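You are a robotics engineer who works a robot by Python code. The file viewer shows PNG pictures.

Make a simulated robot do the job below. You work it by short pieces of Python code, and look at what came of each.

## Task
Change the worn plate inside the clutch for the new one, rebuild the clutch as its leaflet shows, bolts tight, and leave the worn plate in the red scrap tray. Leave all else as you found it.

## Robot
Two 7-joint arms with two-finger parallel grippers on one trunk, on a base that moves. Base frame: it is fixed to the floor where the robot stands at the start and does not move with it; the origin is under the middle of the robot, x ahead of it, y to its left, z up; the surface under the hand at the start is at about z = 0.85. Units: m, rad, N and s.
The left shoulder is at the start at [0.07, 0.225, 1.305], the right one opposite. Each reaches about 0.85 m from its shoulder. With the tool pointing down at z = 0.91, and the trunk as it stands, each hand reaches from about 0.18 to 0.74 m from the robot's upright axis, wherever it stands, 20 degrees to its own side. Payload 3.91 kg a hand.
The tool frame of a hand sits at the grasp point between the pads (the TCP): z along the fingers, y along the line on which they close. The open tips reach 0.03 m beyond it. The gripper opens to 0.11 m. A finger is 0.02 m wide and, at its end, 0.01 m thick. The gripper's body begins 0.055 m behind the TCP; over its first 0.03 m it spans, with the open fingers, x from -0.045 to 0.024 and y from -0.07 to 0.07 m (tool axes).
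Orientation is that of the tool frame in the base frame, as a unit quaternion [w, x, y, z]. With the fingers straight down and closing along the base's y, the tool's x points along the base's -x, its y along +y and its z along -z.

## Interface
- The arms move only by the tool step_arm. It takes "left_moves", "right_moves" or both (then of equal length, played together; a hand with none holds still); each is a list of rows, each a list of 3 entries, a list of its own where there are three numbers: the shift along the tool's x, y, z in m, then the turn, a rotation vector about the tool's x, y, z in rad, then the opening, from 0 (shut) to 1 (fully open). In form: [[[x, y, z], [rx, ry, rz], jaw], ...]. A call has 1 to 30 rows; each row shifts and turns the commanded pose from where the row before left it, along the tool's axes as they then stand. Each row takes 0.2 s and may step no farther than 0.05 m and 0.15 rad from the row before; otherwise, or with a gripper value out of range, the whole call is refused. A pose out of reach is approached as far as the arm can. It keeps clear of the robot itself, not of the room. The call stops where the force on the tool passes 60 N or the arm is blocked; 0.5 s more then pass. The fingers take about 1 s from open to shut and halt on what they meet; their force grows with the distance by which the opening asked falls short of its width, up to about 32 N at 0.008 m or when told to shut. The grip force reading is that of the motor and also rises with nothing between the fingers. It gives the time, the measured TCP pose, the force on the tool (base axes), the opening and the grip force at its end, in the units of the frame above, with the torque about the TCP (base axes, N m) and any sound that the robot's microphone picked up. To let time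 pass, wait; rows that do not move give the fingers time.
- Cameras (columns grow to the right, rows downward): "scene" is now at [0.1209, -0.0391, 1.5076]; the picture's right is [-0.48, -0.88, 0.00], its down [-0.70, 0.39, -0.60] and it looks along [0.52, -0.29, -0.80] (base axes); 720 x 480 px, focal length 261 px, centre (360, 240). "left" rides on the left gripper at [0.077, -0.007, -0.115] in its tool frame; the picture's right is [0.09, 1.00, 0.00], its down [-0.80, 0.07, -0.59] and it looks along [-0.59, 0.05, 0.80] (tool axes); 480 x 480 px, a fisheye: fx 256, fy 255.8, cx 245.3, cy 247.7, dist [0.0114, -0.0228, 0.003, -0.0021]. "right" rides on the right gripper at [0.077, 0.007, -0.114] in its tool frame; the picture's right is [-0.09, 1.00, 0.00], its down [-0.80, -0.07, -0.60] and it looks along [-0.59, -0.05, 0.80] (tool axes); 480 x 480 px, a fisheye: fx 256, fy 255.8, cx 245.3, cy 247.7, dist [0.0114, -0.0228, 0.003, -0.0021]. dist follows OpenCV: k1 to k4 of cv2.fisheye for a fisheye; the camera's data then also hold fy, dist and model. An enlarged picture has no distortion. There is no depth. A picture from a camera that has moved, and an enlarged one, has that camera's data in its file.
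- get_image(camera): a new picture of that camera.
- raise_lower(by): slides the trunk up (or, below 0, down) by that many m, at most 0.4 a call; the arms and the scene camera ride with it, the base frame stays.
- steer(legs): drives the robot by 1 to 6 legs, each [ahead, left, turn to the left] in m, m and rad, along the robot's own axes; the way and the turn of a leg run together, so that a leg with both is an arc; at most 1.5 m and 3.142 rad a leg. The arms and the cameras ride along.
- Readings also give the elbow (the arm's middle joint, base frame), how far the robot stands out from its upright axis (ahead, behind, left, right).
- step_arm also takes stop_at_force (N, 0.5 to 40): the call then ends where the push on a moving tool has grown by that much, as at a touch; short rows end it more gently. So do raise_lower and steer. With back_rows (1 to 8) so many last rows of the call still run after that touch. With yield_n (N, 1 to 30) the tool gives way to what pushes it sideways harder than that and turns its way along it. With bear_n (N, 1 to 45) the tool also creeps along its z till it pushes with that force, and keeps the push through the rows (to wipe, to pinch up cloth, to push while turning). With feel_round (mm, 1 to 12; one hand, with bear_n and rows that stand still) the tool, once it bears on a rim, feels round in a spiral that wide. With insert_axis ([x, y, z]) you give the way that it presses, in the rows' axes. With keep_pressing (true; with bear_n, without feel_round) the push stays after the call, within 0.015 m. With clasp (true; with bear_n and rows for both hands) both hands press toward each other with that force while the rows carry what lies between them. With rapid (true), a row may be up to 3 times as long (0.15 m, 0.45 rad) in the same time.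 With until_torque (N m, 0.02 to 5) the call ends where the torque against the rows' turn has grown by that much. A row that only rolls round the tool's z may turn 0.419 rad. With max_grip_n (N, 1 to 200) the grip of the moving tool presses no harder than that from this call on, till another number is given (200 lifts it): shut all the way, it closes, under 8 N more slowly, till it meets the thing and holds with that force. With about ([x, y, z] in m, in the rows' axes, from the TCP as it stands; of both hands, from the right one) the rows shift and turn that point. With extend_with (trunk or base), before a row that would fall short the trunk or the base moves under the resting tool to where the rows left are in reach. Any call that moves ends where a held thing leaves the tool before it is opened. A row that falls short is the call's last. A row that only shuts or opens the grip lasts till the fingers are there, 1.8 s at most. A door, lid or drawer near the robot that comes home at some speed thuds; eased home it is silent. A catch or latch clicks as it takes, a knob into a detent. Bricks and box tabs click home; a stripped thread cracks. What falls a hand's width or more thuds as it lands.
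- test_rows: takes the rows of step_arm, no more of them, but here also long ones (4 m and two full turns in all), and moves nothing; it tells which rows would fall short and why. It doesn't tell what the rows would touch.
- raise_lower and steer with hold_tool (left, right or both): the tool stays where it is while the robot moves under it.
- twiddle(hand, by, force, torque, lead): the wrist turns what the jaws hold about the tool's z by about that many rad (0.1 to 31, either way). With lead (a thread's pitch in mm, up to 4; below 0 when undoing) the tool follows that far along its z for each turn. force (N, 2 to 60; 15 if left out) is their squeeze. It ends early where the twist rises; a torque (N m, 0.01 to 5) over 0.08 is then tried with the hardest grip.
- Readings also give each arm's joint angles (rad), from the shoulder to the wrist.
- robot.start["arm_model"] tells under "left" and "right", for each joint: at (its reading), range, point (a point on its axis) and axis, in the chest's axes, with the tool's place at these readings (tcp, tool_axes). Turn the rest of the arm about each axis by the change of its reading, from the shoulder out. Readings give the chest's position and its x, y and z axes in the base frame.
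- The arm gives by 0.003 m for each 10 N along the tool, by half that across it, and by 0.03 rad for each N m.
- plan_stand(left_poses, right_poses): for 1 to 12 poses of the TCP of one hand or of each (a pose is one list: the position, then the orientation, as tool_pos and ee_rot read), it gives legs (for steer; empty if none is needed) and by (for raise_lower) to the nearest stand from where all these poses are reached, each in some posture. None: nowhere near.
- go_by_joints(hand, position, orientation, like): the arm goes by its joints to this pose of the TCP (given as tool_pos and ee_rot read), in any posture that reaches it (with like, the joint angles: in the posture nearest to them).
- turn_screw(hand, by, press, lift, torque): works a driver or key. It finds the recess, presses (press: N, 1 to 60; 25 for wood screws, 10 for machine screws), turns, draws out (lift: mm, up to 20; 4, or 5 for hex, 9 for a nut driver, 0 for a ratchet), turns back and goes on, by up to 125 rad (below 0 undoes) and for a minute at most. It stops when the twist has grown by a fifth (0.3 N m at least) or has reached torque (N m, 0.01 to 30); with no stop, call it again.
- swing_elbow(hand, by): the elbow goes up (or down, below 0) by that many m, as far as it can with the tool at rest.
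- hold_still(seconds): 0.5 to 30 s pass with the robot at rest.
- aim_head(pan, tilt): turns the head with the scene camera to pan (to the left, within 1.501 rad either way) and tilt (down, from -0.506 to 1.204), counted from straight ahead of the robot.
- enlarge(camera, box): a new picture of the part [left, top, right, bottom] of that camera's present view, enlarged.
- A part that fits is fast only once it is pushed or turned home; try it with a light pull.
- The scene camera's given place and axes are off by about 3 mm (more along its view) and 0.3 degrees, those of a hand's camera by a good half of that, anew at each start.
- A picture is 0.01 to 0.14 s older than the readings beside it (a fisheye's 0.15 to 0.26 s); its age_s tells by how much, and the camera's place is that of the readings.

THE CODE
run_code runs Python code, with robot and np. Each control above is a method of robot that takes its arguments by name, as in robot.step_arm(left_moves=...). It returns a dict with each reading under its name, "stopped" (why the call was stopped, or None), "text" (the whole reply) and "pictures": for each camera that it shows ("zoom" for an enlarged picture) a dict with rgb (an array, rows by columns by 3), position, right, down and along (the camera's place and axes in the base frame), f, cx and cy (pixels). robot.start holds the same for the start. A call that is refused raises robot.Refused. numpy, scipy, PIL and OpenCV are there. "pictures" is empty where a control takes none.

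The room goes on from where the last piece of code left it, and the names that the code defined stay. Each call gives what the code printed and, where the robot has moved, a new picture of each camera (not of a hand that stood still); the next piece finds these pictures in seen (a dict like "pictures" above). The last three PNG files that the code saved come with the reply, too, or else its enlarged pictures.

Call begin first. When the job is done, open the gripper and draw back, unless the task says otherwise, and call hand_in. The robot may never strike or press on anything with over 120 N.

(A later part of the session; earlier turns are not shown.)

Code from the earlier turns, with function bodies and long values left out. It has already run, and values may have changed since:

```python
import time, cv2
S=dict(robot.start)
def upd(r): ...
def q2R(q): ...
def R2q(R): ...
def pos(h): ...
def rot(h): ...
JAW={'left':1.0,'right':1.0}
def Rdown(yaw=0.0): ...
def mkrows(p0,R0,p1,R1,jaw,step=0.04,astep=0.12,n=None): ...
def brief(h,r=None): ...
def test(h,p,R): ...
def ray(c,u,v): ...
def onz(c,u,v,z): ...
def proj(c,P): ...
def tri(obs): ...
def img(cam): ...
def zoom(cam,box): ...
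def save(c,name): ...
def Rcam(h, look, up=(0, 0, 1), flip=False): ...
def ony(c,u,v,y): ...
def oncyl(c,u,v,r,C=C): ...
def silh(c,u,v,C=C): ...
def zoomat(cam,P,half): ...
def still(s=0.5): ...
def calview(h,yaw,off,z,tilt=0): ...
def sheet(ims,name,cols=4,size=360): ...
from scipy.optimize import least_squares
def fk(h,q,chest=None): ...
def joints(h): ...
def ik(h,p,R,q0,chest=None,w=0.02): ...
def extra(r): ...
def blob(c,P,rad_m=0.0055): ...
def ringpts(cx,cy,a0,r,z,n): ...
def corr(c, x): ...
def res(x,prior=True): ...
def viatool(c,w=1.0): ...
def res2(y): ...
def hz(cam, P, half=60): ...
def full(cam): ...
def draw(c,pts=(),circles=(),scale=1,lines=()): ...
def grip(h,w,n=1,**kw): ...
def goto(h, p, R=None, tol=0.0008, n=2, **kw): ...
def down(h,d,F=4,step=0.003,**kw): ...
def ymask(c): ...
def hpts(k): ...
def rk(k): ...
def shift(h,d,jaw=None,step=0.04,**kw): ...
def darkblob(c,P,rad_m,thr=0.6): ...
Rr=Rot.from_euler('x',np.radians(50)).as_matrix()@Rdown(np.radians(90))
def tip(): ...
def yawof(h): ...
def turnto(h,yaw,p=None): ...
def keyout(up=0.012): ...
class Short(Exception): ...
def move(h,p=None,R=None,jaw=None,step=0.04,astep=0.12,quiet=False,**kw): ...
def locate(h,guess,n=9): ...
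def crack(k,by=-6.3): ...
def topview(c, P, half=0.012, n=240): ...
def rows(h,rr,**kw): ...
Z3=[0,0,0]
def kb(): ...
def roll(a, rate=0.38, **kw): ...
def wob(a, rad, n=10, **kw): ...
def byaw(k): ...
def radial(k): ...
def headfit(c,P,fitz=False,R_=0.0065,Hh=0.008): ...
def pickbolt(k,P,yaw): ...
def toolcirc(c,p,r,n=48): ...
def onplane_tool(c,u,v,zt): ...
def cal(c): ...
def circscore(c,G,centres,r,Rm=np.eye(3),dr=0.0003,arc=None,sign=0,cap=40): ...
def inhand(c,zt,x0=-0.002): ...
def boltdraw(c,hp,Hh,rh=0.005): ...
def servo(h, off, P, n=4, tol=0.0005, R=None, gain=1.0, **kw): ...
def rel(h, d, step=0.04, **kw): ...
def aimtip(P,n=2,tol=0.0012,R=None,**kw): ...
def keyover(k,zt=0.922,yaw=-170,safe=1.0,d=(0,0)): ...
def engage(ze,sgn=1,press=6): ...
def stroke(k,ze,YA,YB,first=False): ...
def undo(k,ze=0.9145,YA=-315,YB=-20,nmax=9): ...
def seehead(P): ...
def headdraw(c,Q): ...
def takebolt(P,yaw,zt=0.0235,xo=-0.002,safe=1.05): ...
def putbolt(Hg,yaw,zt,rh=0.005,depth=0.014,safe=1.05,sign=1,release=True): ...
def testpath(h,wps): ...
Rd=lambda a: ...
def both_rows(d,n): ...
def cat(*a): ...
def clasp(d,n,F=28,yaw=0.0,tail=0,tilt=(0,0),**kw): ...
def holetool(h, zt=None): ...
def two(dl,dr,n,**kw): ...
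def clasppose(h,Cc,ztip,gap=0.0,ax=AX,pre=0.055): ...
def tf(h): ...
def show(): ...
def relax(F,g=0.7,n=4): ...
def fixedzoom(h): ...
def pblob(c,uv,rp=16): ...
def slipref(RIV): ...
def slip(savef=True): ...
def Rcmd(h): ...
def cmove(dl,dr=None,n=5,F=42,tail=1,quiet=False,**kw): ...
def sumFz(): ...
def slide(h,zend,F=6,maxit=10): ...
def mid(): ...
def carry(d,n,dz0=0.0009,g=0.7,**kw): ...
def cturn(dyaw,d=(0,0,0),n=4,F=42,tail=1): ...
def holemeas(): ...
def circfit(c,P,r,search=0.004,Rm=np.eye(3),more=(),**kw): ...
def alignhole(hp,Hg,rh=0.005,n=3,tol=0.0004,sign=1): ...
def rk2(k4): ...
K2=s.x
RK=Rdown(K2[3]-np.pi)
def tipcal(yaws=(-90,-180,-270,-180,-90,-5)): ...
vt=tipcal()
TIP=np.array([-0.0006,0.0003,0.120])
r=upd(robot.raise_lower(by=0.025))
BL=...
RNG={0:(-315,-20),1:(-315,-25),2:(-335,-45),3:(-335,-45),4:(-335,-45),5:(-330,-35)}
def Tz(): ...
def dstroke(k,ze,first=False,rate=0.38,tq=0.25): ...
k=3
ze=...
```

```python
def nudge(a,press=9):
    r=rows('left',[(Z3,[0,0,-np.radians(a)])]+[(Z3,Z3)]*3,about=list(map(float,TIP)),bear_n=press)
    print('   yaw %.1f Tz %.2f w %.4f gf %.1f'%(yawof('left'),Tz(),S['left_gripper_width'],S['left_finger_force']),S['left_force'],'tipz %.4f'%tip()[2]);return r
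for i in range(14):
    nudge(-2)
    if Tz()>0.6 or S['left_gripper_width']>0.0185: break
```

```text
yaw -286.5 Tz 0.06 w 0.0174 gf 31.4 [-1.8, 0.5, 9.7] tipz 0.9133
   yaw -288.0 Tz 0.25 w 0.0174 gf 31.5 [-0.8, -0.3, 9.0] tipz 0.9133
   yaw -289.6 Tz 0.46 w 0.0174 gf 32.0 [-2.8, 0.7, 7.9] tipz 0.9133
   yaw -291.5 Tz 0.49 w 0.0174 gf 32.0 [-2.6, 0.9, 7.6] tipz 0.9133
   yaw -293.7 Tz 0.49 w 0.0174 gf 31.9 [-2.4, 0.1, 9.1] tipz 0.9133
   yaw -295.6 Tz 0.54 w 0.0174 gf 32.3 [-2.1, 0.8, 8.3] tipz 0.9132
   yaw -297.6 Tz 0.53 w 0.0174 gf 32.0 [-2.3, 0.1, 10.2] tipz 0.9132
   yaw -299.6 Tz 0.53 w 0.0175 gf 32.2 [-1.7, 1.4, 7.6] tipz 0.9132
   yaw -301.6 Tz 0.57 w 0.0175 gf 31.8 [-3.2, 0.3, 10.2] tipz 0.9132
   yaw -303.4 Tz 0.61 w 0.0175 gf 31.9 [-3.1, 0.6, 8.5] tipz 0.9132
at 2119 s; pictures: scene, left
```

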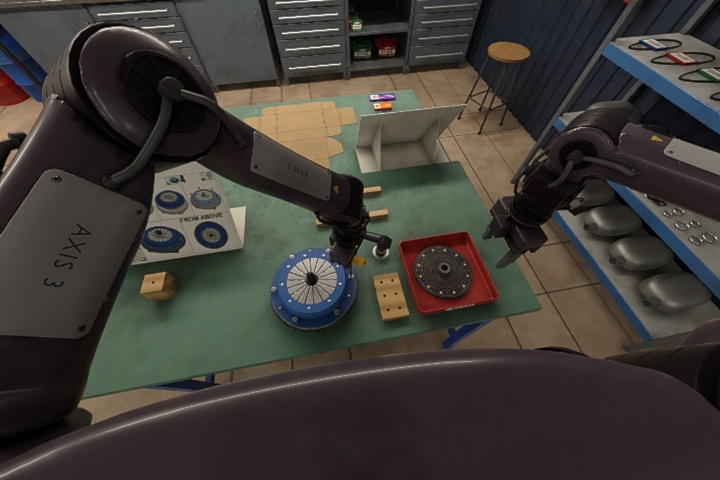

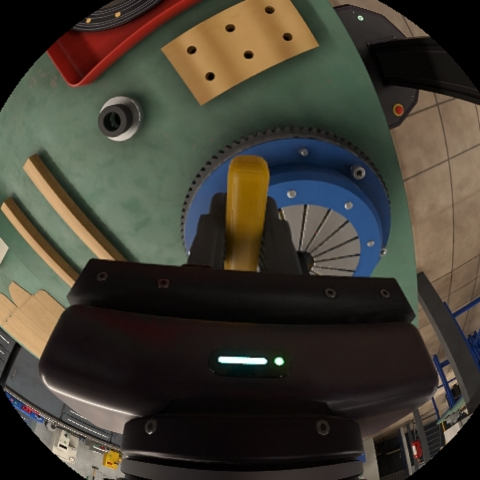

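```python
def unload():
    for i in range(8):
        if Tz()<0.08: break
        rows('left',[(Z3,[0,0,-np.radians(2.0)])]+[(Z3,Z3)]*2,about=list(map(float,TIP)))
def engage(ze,sgn=1,press=7,tq=None,thr=0.0018):
    rows('left',[(Z3,Z3)]*7,bear_n=press);log=[tip()[2]];kw={} if tq is None else dict(until_torque=tq);hit=False
    for i,(rad,a) in enumerate(((0.0008,30),(0.0015,35),(0.0022,35),(0.003,35),(0.0015,35),(0.0022,35))):
        if log[-1]<ze+(thr if i else thr-0.001): break
        r=wob(sgn*a,rad,bear_n=press,**kw);log.append(tip()[2])
        if r['stopped']: hit=True;break
    ok=log[-1]<ze+thr
    print('   engage',np.round(log,4),ok,'hit' if hit else '',end='');return 'hit' if hit else ok
def dstroke(k,ze,first=False,rate=0.38,tq=0.25):
    YA,YB=RNG[k]
    if not first:
        rel('left',[0,0,max(0.003,ze+0.0085-tip()[2])],step=0.003,stop_at_force=10)
        roll(YB-yawof('left'));rel('left',[0,0,-0.002])
    g=engage(ze,sgn=-1,tq=0.35)
    if g=='hit': kb();return tip()[2],'hit'
    if not g: return None,None
    y0_=yawof('left');fs=[]
    for part in(2,1):
        r=roll((YA-yawof('left'))/part,rate=rate,bear_n=7,until_torque=tq);fs.append(S['left_force'][:2])
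        if r['stopped']: break
    print(' turned %.0f'%(y0_-yawof('left')),end='');kb()
    f=np.mean(fs,0)
    if not r['stopped'] and np.linalg.norm(f)>1.2: rel('left',[*(f*0.0004),0])
    return tip()[2],r['stopped']
def rundown(k):
    if tip()[2]<0.921: unload();keyout()
    ze=0.918;keyover(k,zt=ze+0.0065,yaw=RNG[k][1])
    for i in range(9):
        z_,st=dstroke(k,ze,i==0,rate=0.38 if i<3 else 0.22)
        if z_ is None: print('no engage');return False
        if st: print('seated at',z_);return True
        ze=max(0.913,min(z_,ze-0.0003))
    return False
print(rundown(0))
```

```text
left t 2121.7 pos [0.5571, -0.3524, 1.0422] z [-0.002 -0.004 -1.   ] yaw 59.5 F [0.3, 0.7, -0.6] T [-0.03, -0.01, -0.03] w 0.0174 gf 31.3 stopped None
over 0 tip [ 0.5487 -0.1243  0.9258] aim [ 0.5483 -0.1255]
   engage [0.9177] True  turned 295   t 2137.8 tip [ 0.548  -0.1266  0.9175] yaw -315.1 F [-1.7, -0.4, 6.2] T [-0.05, 0.23, 0.03] j [ 1.92  0.46 -2.58  1.82 -0.68  0.13 -2.68]
   engage [0.9169] True  turned 295   t 2148.7 tip [ 0.5482 -0.1254  0.9156] yaw -315.2 F [-1.5, 0.5, 6.4] T [0.07, 0.13, 0.02] j [ 1.75  0.62 -2.31  1.8  -0.92  0.02 -2.81]
   engage [0.9183 0.919  0.9152] True  turned 231   t 2163.9 tip [ 0.5479 -0.1259  0.9145] yaw -315.2 F [-0.9, -0.5, 7.1] T [0.0, -0.01, 0.05] j [ 1.7   0.65 -2.24  1.79 -0.96 -0.02 -2.84]
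   engage [0.9181 0.9183 0.9183 0.9171 0.9178 0.9178 0.9127] True  turned 90   t 2189.9 tip [ 0.5478 -0.1256  0.9135] yaw -315.1 F [-0.9, -0.3, 6.3] T [-0.07, 0.09, -0.02] j [ 1.71  0.64 -2.25  1.79 -0.96 -0.01 -2.83]
   engage [0.9137] True  turned 295   t 2202.1 tip [ 0.5475 -0.126   0.9117] yaw -315.1 F [-0.7, 0.1, 6.6] T [-0.01, 0.17, 0.12] j [ 1.71  0.64 -2.26  1.79 -0.94 -0.01 -2.83]
   >> stopped in row 4 (left hand): the force on the tool changed by as much as was asked; the commanded pose now lies on the row's line, as far along as the tool got
   engage [0.9138 0.9137] True  turned 264   t 2216.8 tip [ 0.5479 -0.1262  0.913 ] yaw -314.5 F [-0.8, -1.2, 5.3] T [-0.05, -0.08, 0.1] j [ 1.71  0.65 -2.26  1.79 -0.94 -0.01 -2.83]
   >> stopped in row 3 (left hand): the force on the tool changed by as much as was asked; the commanded pose now lies on the row's line, as far along as the tool got
   engage [0.9138 0.9136] True  turned 265   t 2231.4 tip [ 0.5488 -0.1265  0.9117] yaw -314.7 F [-0.3, 0.1, 7.2] T [0.03, -0.01, 0.11] j [ 1.71  0.64 -2.26  1.78 -0.95 -0.01 -2.83]
   >> stopped in row 4 (left hand): the force on the tool changed by as much as was asked; the commanded pose now lies on the row's line, as far along as the tool got
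   engage [0.9141 0.9142] True  turned 265   t 2246.0 tip [ 0.5474 -0.1263  0.913 ] yaw -314.7 F [1.0, 0.5, 7.5] T [0.07, -0.03, 0.14] j [ 1.71  0.65 -2.26  1.79 -0.95 -0.01 -2.83]
   >> stopped in row 3 (left hand): the force on the tool changed by as much as was asked; the commanded pose now lies on the row's line, as far along as the tool got
   engage [0.9131] True  turned 295   t 2258.2 tip [ 0.5487 -0.1254  0.9122] yaw -314.7 F [0.7, -0.6, 8.3] T [0.02, -0.02, 0.09] j [ 1.72  0.65 -2.26  1.8  -0.94 -0.01 -2.83]
False
at 2258 s; pictures: scene, left
```

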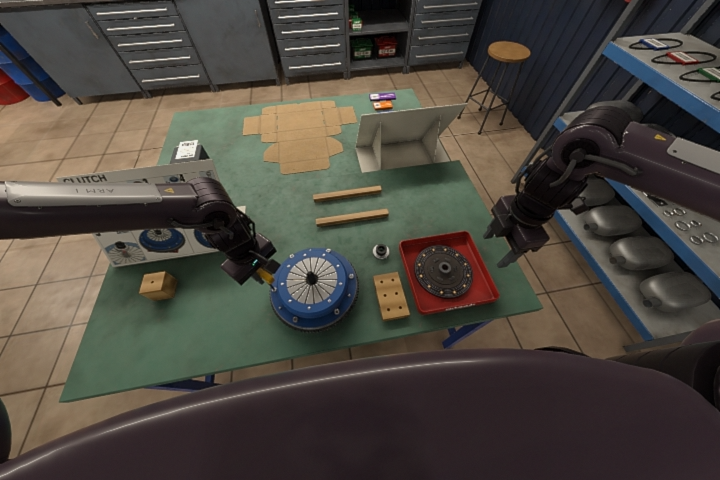

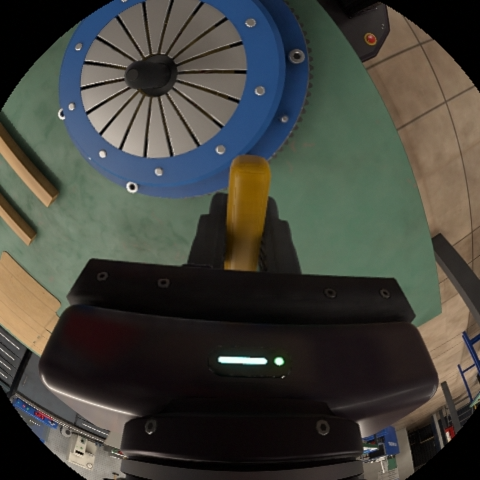

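```python
def liftkey(ze):
    for i in range(4):
        roll(4,rate=0.1)
        r=rel('left',[0,0,max(0.003,ze+0.0085-tip()[2])],step=0.003,stop_at_force=6)
        if not r['stopped']: return
    raise Short('key stuck')
def dstroke(k,ze,first=False,rate=0.38,tq=0.25):
    YA,YB=RNG[k]
    if not first:
        liftkey(ze);roll(YB-yawof('left'));rel('left',[0,0,-0.002])
    g=engage(ze,sgn=-1,tq=0.35)
    if g=='hit': kb();return tip()[2],'hit'
    if not g: return None,None
    y0_=yawof('left');fs=[]
    for part in(2,1):
        r=roll((YA-yawof('left'))/part,rate=rate,bear_n=7,until_torque=tq);fs.append(S['left_force'][:2])
        if r['stopped']: break
    print(' turned %.0f'%(y0_-yawof('left')),end='');kb()
    f=np.mean(fs,0);st=r['stopped'] or (Tz()>0.15)
    if not st and np.linalg.norm(f)>1.2: rel('left',[*(f*0.0004),0])
    return tip()[2],st
def rundown(k):
    if tip()[2]<0.921: unload();liftkey(0.914)
    ze=0.918;keyover(k,zt=ze+0.0065,yaw=RNG[k][1])
    for i in range(9):
        z_,st=dstroke(k,ze,i==0,rate=0.38 if i<3 else 0.22)
        if z_ is None: print('no engage');return False
        if st: print('seated at',z_);return True
        ze=max(0.913,min(z_,ze-0.0003))
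    return False
print(dstroke(0,0.9128,rate=0.15))
```

```text
engage [0.915  0.9152 0.9134] True    >> stopped in row 7 (left hand): the torque grew by the amount asked; the commanded pose is now the measured one
 turned 46   t 2273.7 tip [ 0.5489 -0.1257  0.9127] yaw -130.8 F [-1.6, -1.7, -1.4] T [-0.12, 0.06, 0.02] j [ 1.44  0.76 -1.89  1.75 -1.18 -0.16  0.26]
(np.float64(0.912706379165595), 'stopped in row 7 (left hand): the torque grew by the amount asked; the commanded pose is now the measured one')
at 2274 s; pictures: scene, left
```

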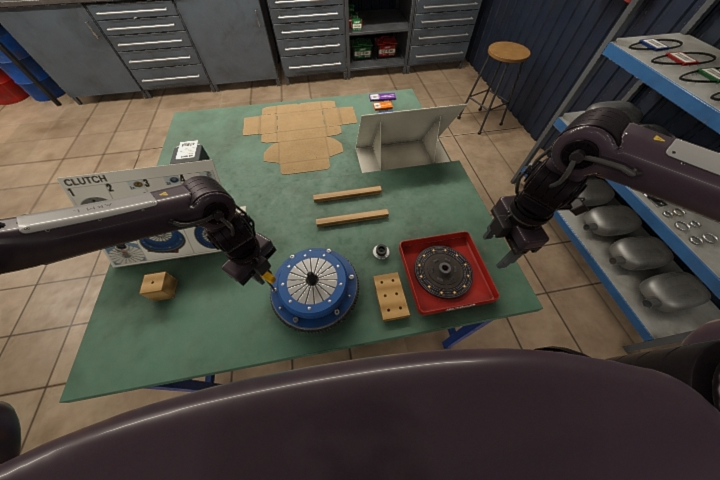

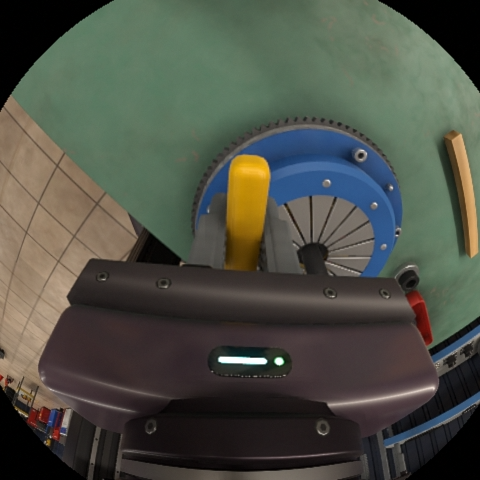

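```python
print(rundown(4))
```

```text
over 4 tip [ 0.6555 -0.2922  0.9262] aim [ 0.6535 -0.2932]
   engage [0.9171] True  turned 290   t 2287.2 tip [ 0.6535 -0.2934  0.9154] yaw -334.8 F [-2.2, -0.6, 3.9] T [-0.01, 0.25, -0.02] j [ 1.76 -0.13 -2.57  1.19 -0.61  0.51 -2.79]
   engage [0.9204 0.9184 0.9194 0.9165] True  turned 190   t 2306.1 tip [ 0.6526 -0.293   0.9147] yaw -335.0 F [-2.1, -0.4, 4.4] T [-0.01, 0.18, 0.02] j [ 1.76 -0.14 -2.57  1.19 -0.62  0.5  -2.79]
   engage [0.919  0.919  0.9175 0.9174 0.9154] True  turned 155   t 2327.3 tip [ 0.6522 -0.2927  0.9144] yaw -335.2 F [-0.9, 0.9, 6.1] T [0.07, 0.04, 0.0] j [ 1.76 -0.14 -2.57  1.2  -0.61  0.49 -2.79]
   engage [0.9171 0.9171 0.9179 0.917  0.915 ] True  turned 155   t 2349.8 tip [ 0.6531 -0.2935  0.9135] yaw -335.2 F [-1.6, -0.6, 6.0] T [-0.08, 0.22, 0.02] j [ 1.77 -0.13 -2.57  1.2  -0.61  0.5  -2.79]
   engage [0.9168 0.9173 0.9162 0.9167 0.9169 0.9129] True  turned 120   t 2375.4 tip [ 0.6531 -0.2935  0.9125] yaw -335.2 F [0.8, 0.2, 5.8] T [-0.01, -0.03, 0.01] j [ 1.77 -0.13 -2.57  1.21 -0.61  0.49 -2.79]
   engage [0.9181 0.9173 0.9169 0.9171 0.9124] True    >> stopped in row 6 (left hand): the torque grew by the amount asked; the commanded pose is now the measured one
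 turned 128   t 2397.8 tip [ 0.6534 -0.2932  0.9126] yaw -308.3 F [-0.5, -0.3, -0.9] T [-0.12, 0.04, 0.0] j [ 1.77 -0.12 -2.56  1.21 -0.63  0.5  -2.33]
seated at 0.9125985001514847
True
at 2398 s; pictures: scene, left
```

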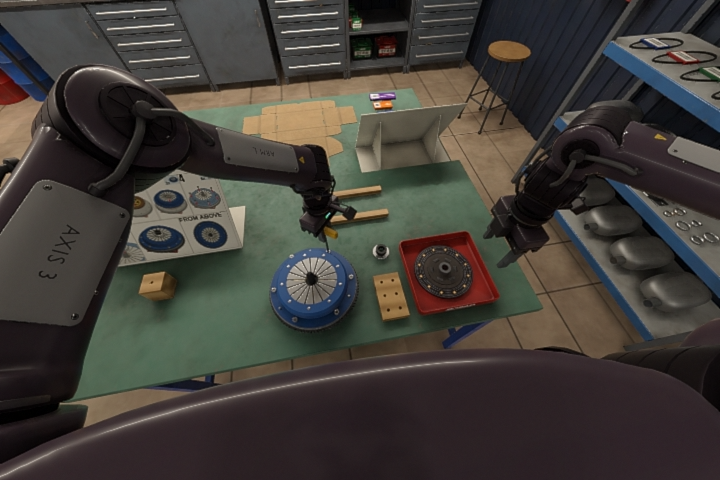

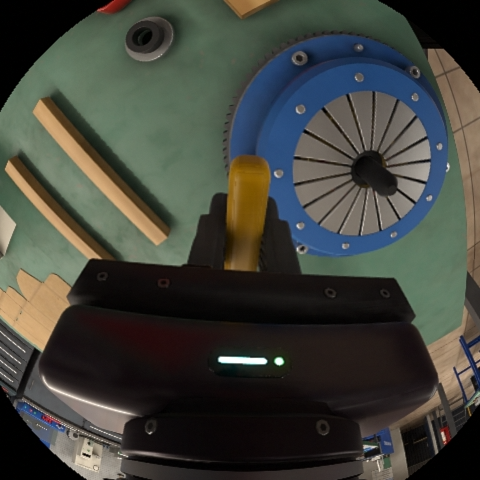

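```python
RNG.update({1:(-315,-68),5:(-325,-78),2:(-330,-83)})
print(rundown(1))
```

```text
over 1 tip [ 0.4511 -0.1875  0.9248] aim [ 0.4514 -0.186 ]
   engage [0.9202 0.9169] True  turned 217   t 2417.1 tip [ 0.452  -0.1874  0.9167] yaw -315.0 F [0.0, 0.1, 4.0] T [0.05, -0.05, 0.01] j [ 1.88  0.38 -2.48  2.1  -0.75 -0.1  -2.39]
   engage [0.916] True  turned 247   t 2427.5 tip [ 0.4512 -0.1851  0.9138] yaw -314.7 F [1.2, 1.2, 6.3] T [0.14, -0.04, 0.02] j [ 1.7   0.55 -2.24  2.09 -0.99 -0.19 -2.48]
   engage [0.916  0.9159 0.9149] True  turned 182   t 2442.9 tip [ 0.4515 -0.1856  0.9137] yaw -314.6 F [0.0, 1.8, 4.0] T [0.14, -0.01, 0.03] j [ 1.67  0.55 -2.22  2.06 -1.   -0.19 -2.49]
   engage [0.9147 0.9137] True  turned 217   t 2457.0 tip [ 0.4518 -0.1863  0.9133] yaw -314.6 F [0.3, 1.6, 4.5] T [0.13, 0.0, -0.02] j [ 1.73  0.52 -2.28  2.08 -0.95 -0.18 -2.47]
   >> stopped in row 2 (left hand): the force on the tool changed by as much as was asked; the commanded pose now lies on the row's line, as far along as the tool got
   engage [0.9134] True  turned 247   t 2469.9 tip [ 0.4516 -0.1848  0.913 ] yaw -315.0 F [-0.7, 0.8, 7.7] T [0.18, 0.1, 0.03] j [ 1.73  0.51 -2.28  2.08 -0.95 -0.16 -2.47]
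   engage [0.9114] True  turned 246   t 2481.6 tip [ 0.4514 -0.1862  0.9125] yaw -314.8 F [-0.3, 0.5, 6.9] T [0.11, -0.1, 0.09] j [ 1.7   0.53 -2.26  2.07 -0.97 -0.18 -2.49]
   engage [0.9124] True    >> stopped in row 4 (left hand): the torque grew by the amount asked; the commanded pose is now the measured one
 turned 42   t 2490.1 tip [ 0.4512 -0.1866  0.9127] yaw -109.8 F [-0.8, 1.0, -2.0] T [-0.03, 0.08, 0.02] j [ 1.47  0.67 -1.95  2.06 -1.21 -0.28  1.  ]
seated at 0.9127012927180086
True
at 2490 s; pictures: scene, left
```

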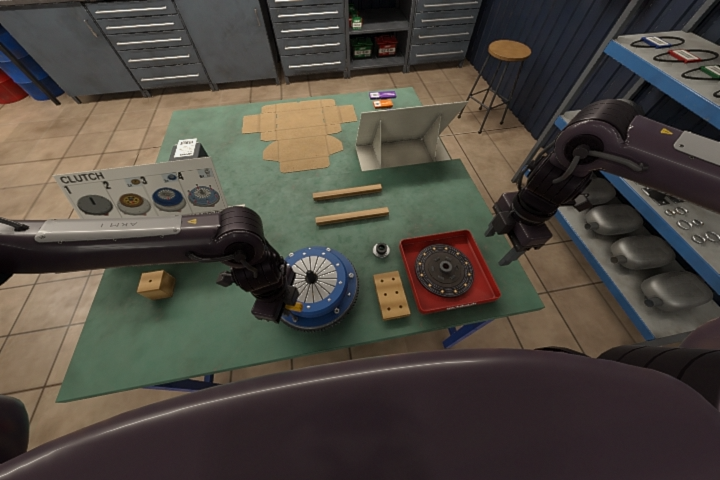

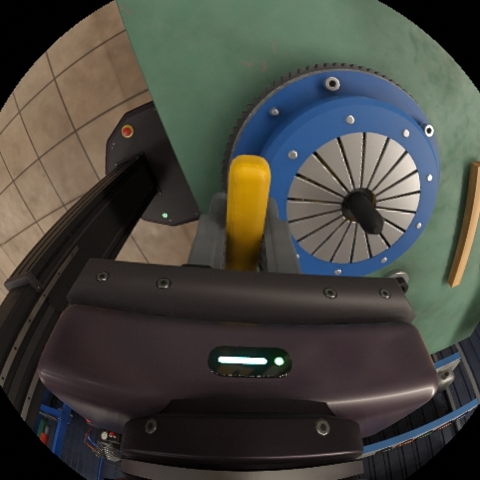

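```python
print(rundown(5))
```

```text
over 5 tip [ 0.6497 -0.1792  0.9235] aim [ 0.6495 -0.179 ]
   engage [0.9204 0.9173] True  turned 217   t 2503.7 tip [ 0.6484 -0.1794  0.9161] yaw -324.9 F [-2.0, 2.4, 7.1] T [0.08, 0.16, -0.03] j [ 1.82  0.16 -2.58  1.37 -0.65  0.42 -2.82]
   engage [0.9167] True  turned 247   t 2514.5 tip [ 0.6492 -0.1793  0.9157] yaw -325.2 F [0.1, -0.2, 6.5] T [-0.05, 0.03, -0.02] j [ 1.79  0.22 -2.48  1.38 -0.74  0.36 -2.89]
   engage [0.9158] True  turned 247   t 2524.7 tip [ 0.649  -0.1801  0.915 ] yaw -325.2 F [-0.3, -1.0, 7.1] T [-0.07, 0.04, 0.04] j [ 1.78  0.21 -2.48  1.37 -0.74  0.35 -2.89]
   engage [0.9144] True  turned 247   t 2536.4 tip [ 0.6498 -0.1782  0.9146] yaw -325.0 F [-0.1, -0.5, 6.1] T [-0.11, 0.0, 0.02] j [ 1.79  0.21 -2.49  1.38 -0.72  0.36 -2.88]
   engage [0.9136] True  turned 246   t 2547.9 tip [ 0.6485 -0.1792  0.9127] yaw -324.7 F [-0.4, -0.4, 6.4] T [-0.07, 0.02, 0.01] j [ 1.78  0.22 -2.48  1.38 -0.74  0.34 -2.89]
   engage [0.9128] True  turned 247   t 2559.6 tip [ 0.6488 -0.1789  0.9123] yaw -324.8 F [0.4, 0.7, 6.8] T [-0.01, 0.02, 0.06] j [ 1.76  0.22 -2.44  1.36 -0.78  0.33 -2.91]
   engage [0.9121] True    >> stopped in row 5 (left hand): the torque grew by the amount asked; the commanded pose is now the measured one
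 turned 45   t 2568.1 tip [ 0.6482 -0.1806  0.9122] yaw -123.1 F [-1.5, -0.4, -0.1] T [-0.05, 0.04, 0.0] j [ 1.4   0.42 -1.78  1.24 -1.26 -0.06  0.24]
seated at 0.912202500347771
True
at 2568 s; pictures: scene, left
```

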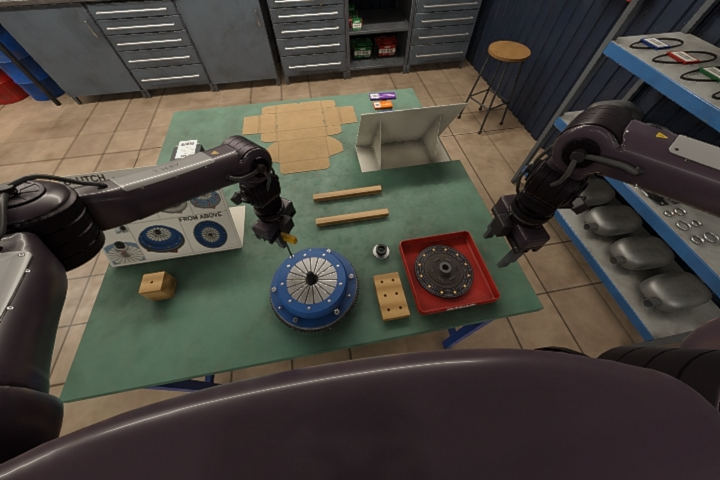

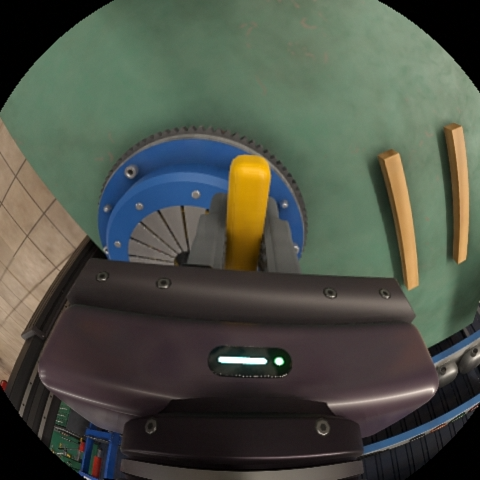

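```python
ok=rundown(2);print(ok)
if ok:
    for i in range(30):
        nudge(-3)
        if Tz()>0.9 or S['left_gripper_width']>0.0185 or yawof('left')<-335: break
```

```text
over 2 tip [ 0.454  -0.2994  0.9249] aim [ 0.4556 -0.3001]
   engage [0.9165] True  turned 247   t 2581.2 tip [ 0.4547 -0.3005  0.9157] yaw -330.1 F [0.8, 0.3, 7.5] T [-0.01, 0.02, 0.02] j [ 2.02 -0.21 -2.56  1.94 -0.43  0.1  -2.22]
   engage [0.9188 0.9154] True  turned 217   t 2594.0 tip [ 0.4556 -0.3001  0.9156] yaw -330.0 F [0.4, -0.4, 5.0] T [0.0, -0.09, -0.01] j [ 1.9  -0.07 -2.44  1.92 -0.64  0.04 -2.33]
   engage [0.9204 0.9202 0.9193 0.9177 0.9175 0.9179 0.9149] True  turned 42   t 2619.1 tip [ 0.455  -0.2979  0.9141] yaw -330.0 F [1.4, -0.3, 7.6] T [0.08, -0.2, 0.0] j [ 1.89 -0.06 -2.42  1.92 -0.66  0.04 -2.34]
   engage [0.9206 0.9205 0.9191 0.9171 0.9174 0.9138] True  turned 77   t 2643.0 tip [ 0.4566 -0.2992  0.9135] yaw -330.2 F [1.0, -0.5, 8.0] T [-0.01, -0.17, 0.02] j [ 1.88 -0.04 -2.4   1.92 -0.69  0.03 -2.36]
   engage [0.9176 0.9175 0.9178 0.9169 0.9168 0.9125] True  turned 77   t 2667.0 tip [ 0.4557 -0.2985  0.9122] yaw -330.2 F [0.4, -0.4, 4.2] T [-0.06, -0.07, 0.0] j [ 1.88 -0.04 -2.42  1.92 -0.67  0.04 -2.36]
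   engage [0.9182 0.9181 0.9163 0.913 ] True  turned 147   t 2685.9 tip [ 0.4557 -0.2997  0.9125] yaw -330.1 F [0.9, -0.5, 4.6] T [-0.08, -0.14, 0.02] j [ 1.89 -0.06 -2.44  1.91 -0.64  0.04 -2.35]
   engage [0.917  0.917  0.9178 0.915  0.9149 0.9149 0.9147] True  turned 42   t 2711.4 tip [ 0.4561 -0.2994  0.911 ] yaw -329.9 F [0.9, 0.5, 9.2] T [0.06, -0.09, 0.14] j [ 1.89 -0.06 -2.43  1.91 -0.66  0.04 -2.34]
   engage [0.9161 0.9168 0.9126] True    >> stopped in row 3 (left hand): the torque grew by the amount asked; the commanded pose is now the measured one
 turned 23   t 2724.9 tip [ 0.4556 -0.2997  0.9113] yaw -171.3 F [-0.5, -1.3, -0.8] T [-0.07, 0.04, 0.0] j [ 1.57  0.21 -2.08  1.87 -1.07 -0.14  0.19]
seated at 0.9113042290711888
True
   yaw -174.2 Tz 0.07 w 0.0170 gf 31.6 [-0.8, 1.1, 10.0] tipz 0.9114
   yaw -176.9 Tz 0.31 w 0.0169 gf 31.5 [0.5, 0.8, 7.7] tipz 0.9114
   yaw -179.7 Tz 0.30 w 0.0169 gf 32.0 [0.5, -1.1, 6.7] tipz 0.9114
   yaw -182.5 Tz 0.33 w 0.0169 gf 32.1 [0.3, 1.0, 8.0] tipz 0.9115
   yaw -185.6 Tz 0.27 w 0.0169 gf 32.1 [-0.6, 1.0, 10.8] tipz 0.9115
   yaw -188.6 Tz 0.36 w 0.0169 gf 31.8 [-0.9, 0.5, 7.0] tipz 0.9115
   yaw -191.7 Tz 0.29 w 0.0169 gf 32.1 [0.0, 0.2, 10.1] tipz 0.9115
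   yaw -194.4 Tz 0.30 w 0.0169 gf 31.9 [0.5, 0.0, 9.1] tipz 0.9115
   yaw -197.5 Tz 0.35 w 0.0169 gf 31.9 [-0.7, 0.8, 7.9] tipz 0.9115
   yaw -200.4 Tz 0.43 w 0.0169 gf 31.9 [0.6, -0.2, 9.5] tipz 0.9115
   yaw -203.7 Tz 0.47 w 0.0169 gf 31.7 [0.2, 0.4, 7.8] tipz 0.9114
   yaw -206.2 Tz 0.43 w 0.0169 gf 31.9 [-2.4, -0.3, 7.2] tipz 0.9114
   yaw -209.3 Tz 0.47 w 0.0169 gf 31.7 [-0.3, 0.3, 6.9] tipz 0.9114
   yaw -212.2 Tz 0.43 w 0.0169 gf 31.7 [-0.1, 0.7, 9.3] tipz 0.9114
   yaw -215.2 Tz 0.52 w 0.0169 gf 32.3 [0.2, 0.2, 7.6] tipz 0.9114
   yaw -218.1 Tz 0.50 w 0.0170 gf 31.9 [0.4, 0.5, 7.5] tipz 0.9114
   yaw -221.1 Tz 0.55 w 0.0170 gf 32.0 [1.3, -0.9, 6.7] tipz 0.9114
   yaw -224.3 Tz 0.50 w 0.0170 gf 32.1 [0.8, 1.9, 9.5] tipz 0.9114
   yaw -227.0 Tz 0.60 w 0.0170 gf 32.4 [0.0, 0.4, 7.6] tipz 0.9114
   yaw -230.1 Tz 0.54 w 0.0170 gf 31.7 [-0.2, 0.5, 9.1] tipz 0.9113
   yaw -233.1 Tz 0.58 w 0.0174 gf 32.2 [-1.0, 0.5, 8.1] tipz 0.9113
   yaw -236.2 Tz 0.56 w 0.0174 gf 31.8 [0.8, -0.2, 9.7] tipz 0.9113
   yaw -238.9 Tz 0.65 w 0.0174 gf 32.1 [0.4, 0.4, 7.8] tipz 0.9113
   yaw -242.0 Tz 0.69 w 0.0174 gf 31.8 [1.3, -0.2, 9.4] tipz 0.9112
   yaw -244.8 Tz 0.63 w 0.0175 gf 31.9 [-1.3, 0.2, 8.0] tipz 0.9112
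   yaw -247.6 Tz 0.71 w 0.0175 gf 32.2 [0.0, 1.2, 9.6] tipz 0.9112
   yaw -250.7 Tz 0.65 w 0.0175 gf 32.3 [0.0, -0.2, 8.9] tipz 0.9111
   yaw -253.6 Tz 0.65 w 0.0174 gf 31.7 [0.0, 0.3, 7.3] tipz 0.9111
   yaw -256.8 Tz 0.71 w 0.0181 gf 31.6 [-1.0, -0.9, 9.1] tipz 0.9110
   yaw -259.7 Tz 0.72 w 0.0179 gf 31.6 [0.2, 0.1, 10.2] tipz 0.9110
at 2757 s; pictures: scene, left
```

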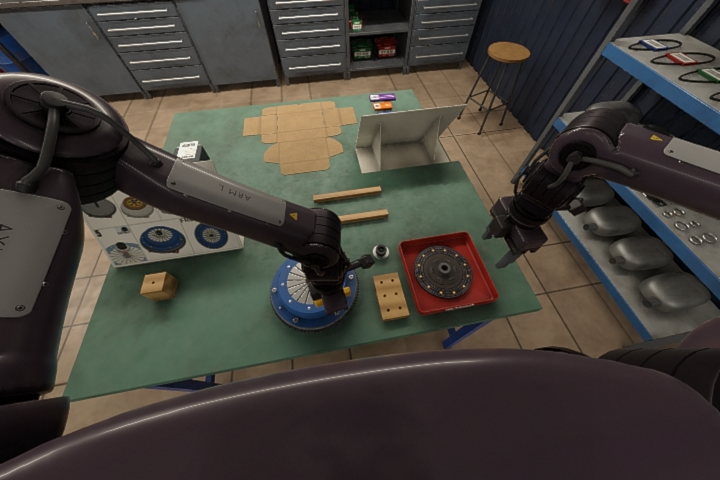

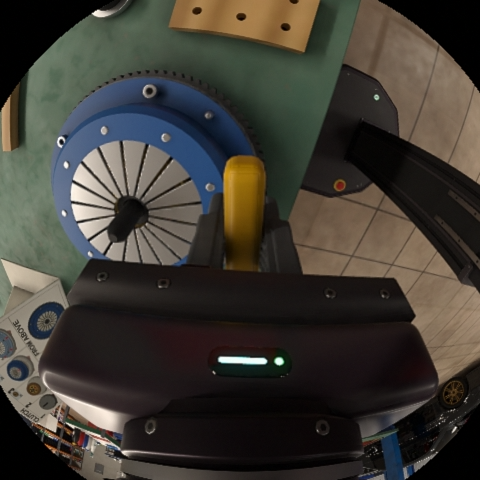

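```python
def nudge(a,press=9,pr=True):
    n=int(np.ceil(abs(a)/5))
    r=rows('left',[(Z3,[0,0,-np.radians(a)/n])]*n+[(Z3,Z3)]*2,about=list(map(float,TIP)),bear_n=press)
    ts=[Tz()]
    for i in range(2): rows('left',[(Z3,Z3)]*2);ts.append(Tz())
    t=float(np.mean(ts))
    if pr: print('   yaw %.1f Tz %.2f'%(yawof('left'),t),ts,'w %.4f'%S['left_gripper_width'],S['left_force'],'tipz %.4f'%tip()[2],'hex %.0f'%((yawof('left')+90)%60))
    return t
for i in range(8):
    t=nudge(-4)
    if t>0.82 or S['left_gripper_width']>0.0205: break
```

```text
yaw -263.7 Tz 0.73 [0.84, 0.67, 0.68] w 0.0183 [0.5, -0.4, 6.7] tipz 0.9109 hex 6
   yaw -267.9 Tz 0.77 [0.8, 0.74, 0.77] w 0.0186 [-0.3, -1.1, 6.2] tipz 0.9107 hex 2
   yaw -272.1 Tz 0.81 [0.9, 0.8, 0.74] w 0.0199 [-0.4, -0.3, 9.4] tipz 0.9105 hex 58
   yaw -275.4 Tz 0.87 [0.86, 0.86, 0.88] w 0.0198 [-0.5, -2.3, 8.6] tipz 0.9097 hex 55
at 2764 s; pictures: scene, left
```

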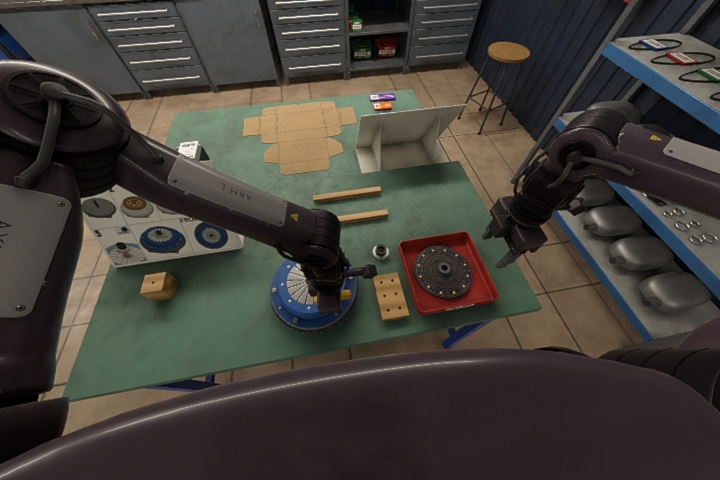

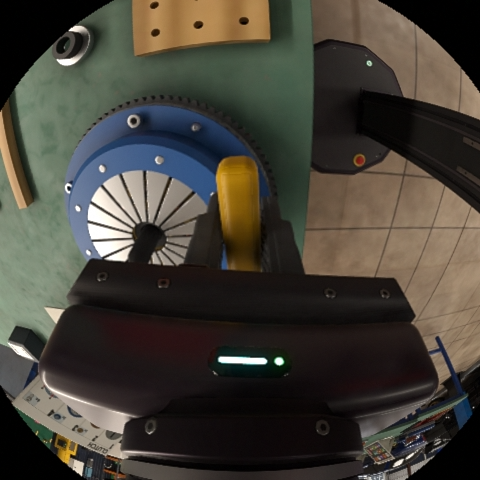

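```python
def unload():
    for i in range(14):
        if Tz()<0.08: break
        rows('left',[(Z3,[0,0,-np.radians(2.5)])]+[(Z3,Z3)]*2,about=list(map(float,TIP)))
unload();brief('left');print(tip())
liftkey(0.912);rel('left',[0,0,0.09])
def darkend(c,P):
    # the key's end in an enlarged picture (the tip points up in it)
    g=c['rgb'].astype(float).mean(2);u,v=proj(c,P).astype(int);w=g[max(0,v-45):v+45,u-45:u+45]
    m=(w<0.62*np.median(w)).astype(np.uint8);n,lab,st,_=cv2.connectedComponentsWithStats(m);i=1+st[1:,4].argmax();ys,xs=np.nonzero(lab==i)
    top=ys.min();sel=(ys>top+6)&(ys<top+20);return np.array([xs[sel].mean()+u-45+0.5-0.7,top+max(0,v-45)+1.0])
def tipfit(vt):
    ob=[darkend(c,c['lp']+c['lR']@TIP) for c in vt]
    f=lambda p:np.concatenate([proj(c,c['lp']+c['lR']@p[:3]+[p[3],0,0])-uv for c,uv in zip(vt,ob)])
    s=least_squares(f,np.r_[TIP,0],x_scale=0.001);print('tip',(s.x*1000).round(1),s.fun.round(1));return s.x[:3],ob
print(tipfit(vt)[0])
turnto('left',-180,np.array([0.52,-0.10,1.14]))
testpath('right',[([0.52,-0.45,1.12],Rr),([0.52,-0.30,1.06],Rr)])
```

```text
left t 2767.2 pos [0.4567, -0.3004, 1.0294] z [ 0.003  0.    -1.   ] yaw 95.2 F [-1.0, -0.4, 7.1] T [0.0, 0.09, 0.0] w 0.0173 gf 32.4 stopped None
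[ 0.4566862  -0.29981422  0.90939956]
tip [ -0.6   0.3 118.7   1. ] [-1.8 -1.3 -1.7 -1.8  0.1 -0.3  0.9  0.   2.8  0.5 -0.4  2.9]
[-0.00055661  0.00034172  0.11867277]
every row is in reach
at 2773 s; pictures: scene, left
```

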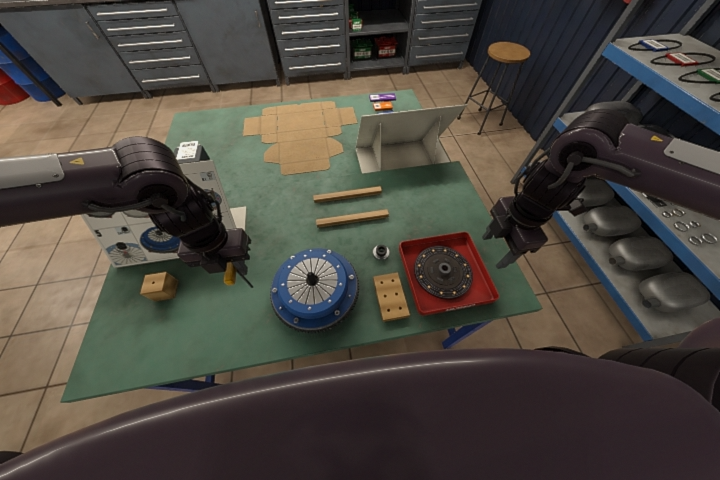

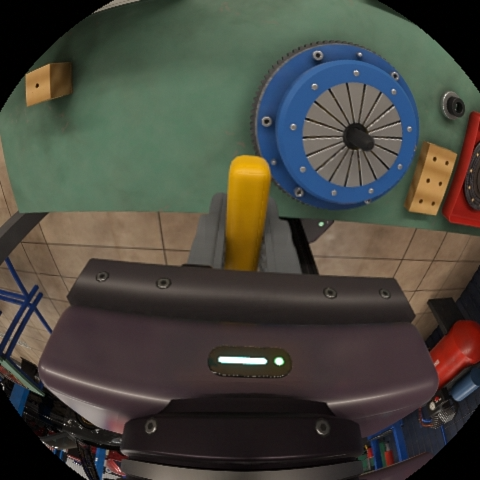

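```python
def retip():
    global TIP,vt
    if tip()[2]<1.0: rel('left',[0,0,1.005-tip()[2]])
    turnto('left',-90,np.array([0.52,-0.08,1.13]))
    move('right',[0.52,-0.45,1.12],Rr,quiet=True);move('right',[0.52,-0.30,1.06],Rr,quiet=True);still()
    vt=tipcal((-90,-180,-270,-180,-90,-10))
    move('right',[0.52,-0.50,1.13],Rr,quiet=True);move('right',[0.50,-0.66,1.14],Rd(90),quiet=True)
    t,ob=tipfit(vt)
    sheet([draw(c,[c['lp']+c['lR']@t]) for c in vt],'s.png',3,400);return t
t=retip()
```

```text
tip [-1.000e-01 -3.000e-01  1.167e+02  2.000e-01] [-2.7 -1.2  2.8  3.7 -4.1 -2.8  1.9 -1.8 -2.   1.1  4.1  1. ]
at 2802 s; pictures: scene, right, left, s.png
```

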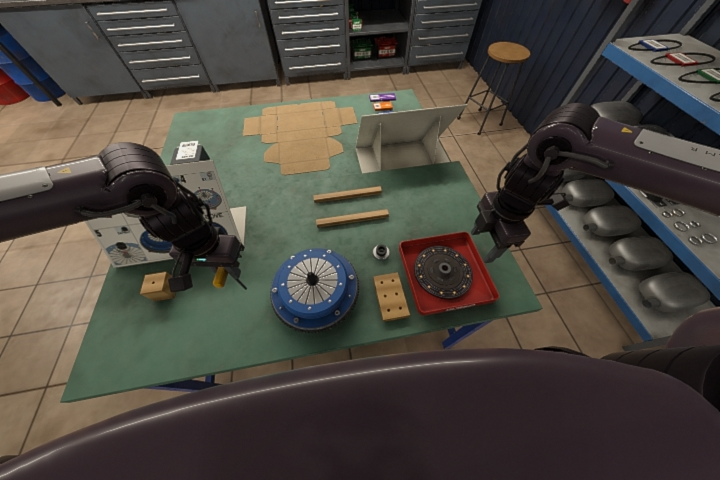

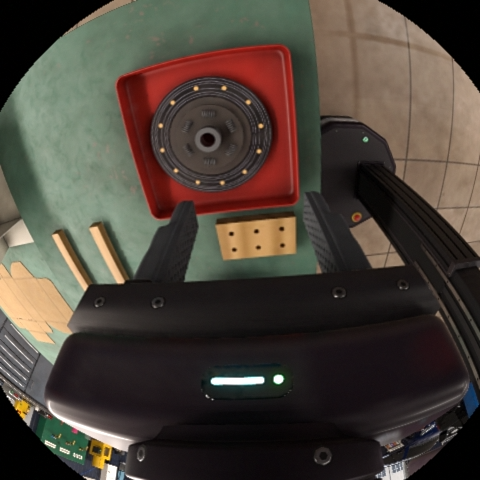

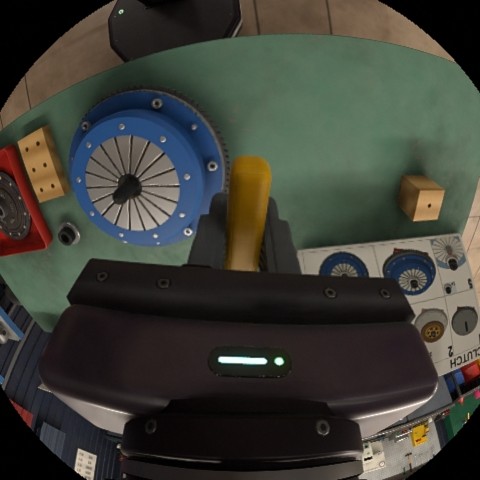

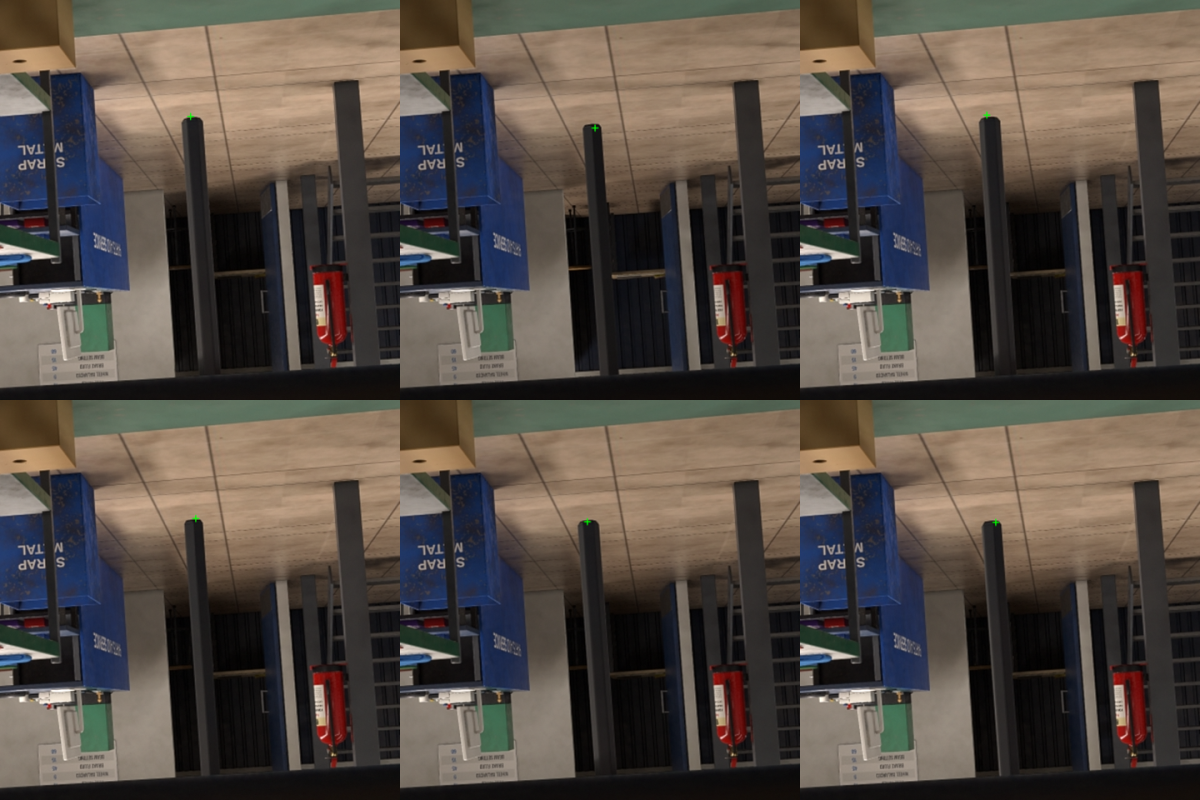

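```python
TIP=np.array([-0.0002,0.0,0.1175]);FINAL={2:0.87}
def tighten(k,target=0.82,pr=False):
    global TIP
    ze=0.9125;keyover(k,zt=ze+0.007,yaw=-60)
    g=engage(ze,sgn=-1,tq=0.3,thr=0.002)
    if not g: print('no engage');return False
    rows('left',[(Z3,Z3)]*4,bear_n=8);z0=tip()[2];print(' z0 %.4f yaw %.0f'%(z0,yawof('left')))
    t=0;log=[]
    for i in range(40):
        t=nudge(-(10 if t<0.6 else 4),press=7 if t<0.55 else 4,pr=pr);log.append((round(yawof('left')),round(t,2),S['left_gripper_width']))
        if t>target or S['left_gripper_width']>0.021 or yawof('left')<RNG[k][0] or tip()[2]>z0+0.002: break
    print('  ',[(int(a),b,c) for a,b,c in log]);FINAL[k]=round(t,2)
    unload();dz=z0-tip()[2];print('   slid %.4f'%dz,'tip',tip().round(4),'w',S['left_gripper_width'])
    if dz>0.0007: TIP=TIP-[0,0,dz]
    liftkey(0.9125);return t>target
print(tighten(5))
```

```text
over 5 tip [ 0.6516 -0.1783  0.9185] aim [ 0.6495 -0.179 ]
   engage [0.9177 0.9178 0.9167 0.918  0.9158 0.9157 0.9157] False no engage
False
at 2829 s; pictures: scene, left
```

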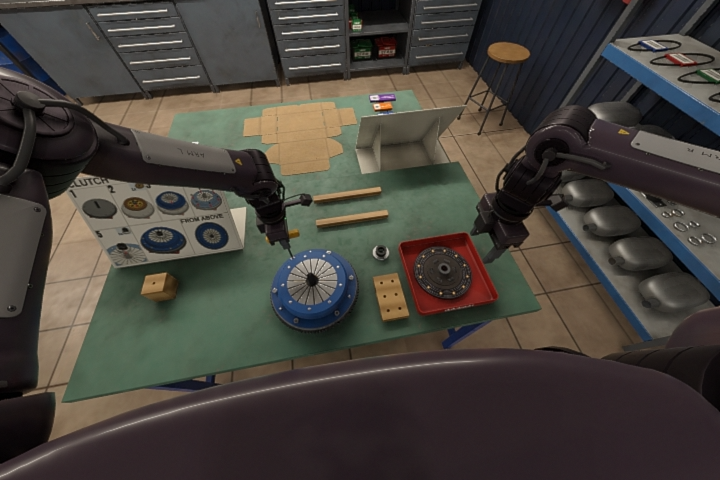

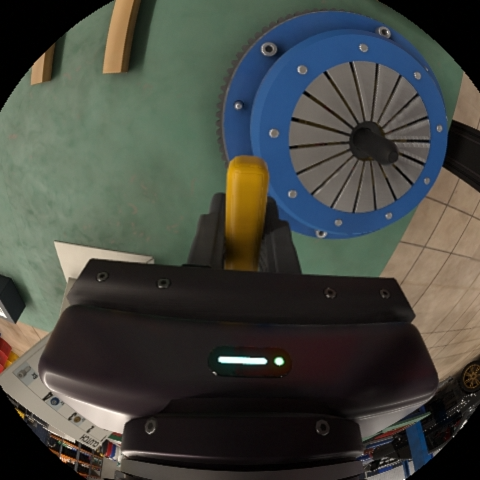

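```python
kb()
def engage2(ze,press=7):
    rows('left',[(Z3,Z3)]*7,bear_n=press);log=[tip()[2]]
    for kind,a in(('r',35),('r',32),('w',0.0015),('r',35),('r',32),('w',0.0025),('r',35),('r',32)):
        if log[-1]<ze+0.0015: break
        if kind=='r': r=roll(-a,rate=0.05,bear_n=press,until_torque=0.15)
        else: r=wob(0.1,a,bear_n=press)
        rows('left',[(Z3,Z3)]*3,bear_n=press);log.append(tip()[2])
        if r['stopped'] and log[-1]>ze+0.0015:
            roll(4,rate=0.03,bear_n=press);rows('left',[(Z3,Z3)]*4,bear_n=press+3);log.append(tip()[2])
    print('   engage',np.round(log,4),tip().round(4),S['left_force'],end='');return log[-1]<ze+0.002
def tighten(k,target=0.82,pr=False,aim=True):
    global TIP
    ze=0.9125
    if aim: keyover(k,zt=ze+0.007,yaw=-50)
    if not engage2(ze): print('no engage');return False
    rows('left',[(Z3,Z3)]*4,bear_n=8);z0=tip()[2];print(' z0 %.4f yaw %.0f'%(z0,yawof('left')))
    t=0;log=[]
    for i in range(40):
        t=nudge(-(10 if t<0.6 else 4),press=7 if t<0.55 else 4,pr=pr);log.append((round(yawof('left')),round(t,2),S['left_gripper_width']))
        if t>target or S['left_gripper_width']>0.021 or yawof('left')<RNG[k][0] or tip()[2]>z0+0.002: break
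    print('  ',[(int(a),b,c) for a,b,c in log]);FINAL[k]=round(t,2)
    unload();dz=z0-tip()[2];print('   slid %.4f'%dz,'tip',tip().round(4),'w',S['left_gripper_width'])
    if dz>0.0007: TIP=TIP-[0,0,dz]
    liftkey(0.9125);return t>target
rel('left',[0,0,0.006],step=0.003)
print(tighten(5))
```

```text
t 2828.5 tip [ 0.6509 -0.1812  0.9157] yaw -263.7 F [-2.5, -0.9, 6.4] T [-0.16, 0.26, 0.8] j [ 1.79  0.16 -2.57  1.36 -0.64  0.39 -1.76]
over 5 tip [ 0.6495 -0.1792  0.9183] aim [ 0.6495 -0.179 ]
   >> stopped in row 13 (left hand): the torque grew by the amount asked; the commanded pose is now the measured one
   engage [0.915  0.9133] [ 0.6503 -0.1803  0.9133] [-2.2, -0.1, 8.9] z0 0.9133 yaw -82
   [(-91, 0.78, 0.0175), (-95, 0.79, 0.0174), (-99, 0.79, 0.0178), (-103, 0.86, 0.0187)]
   slid 0.0018 tip [ 0.6488 -0.1785  0.9115] w 0.0168
True
at 2852 s; pictures: scene, left
```

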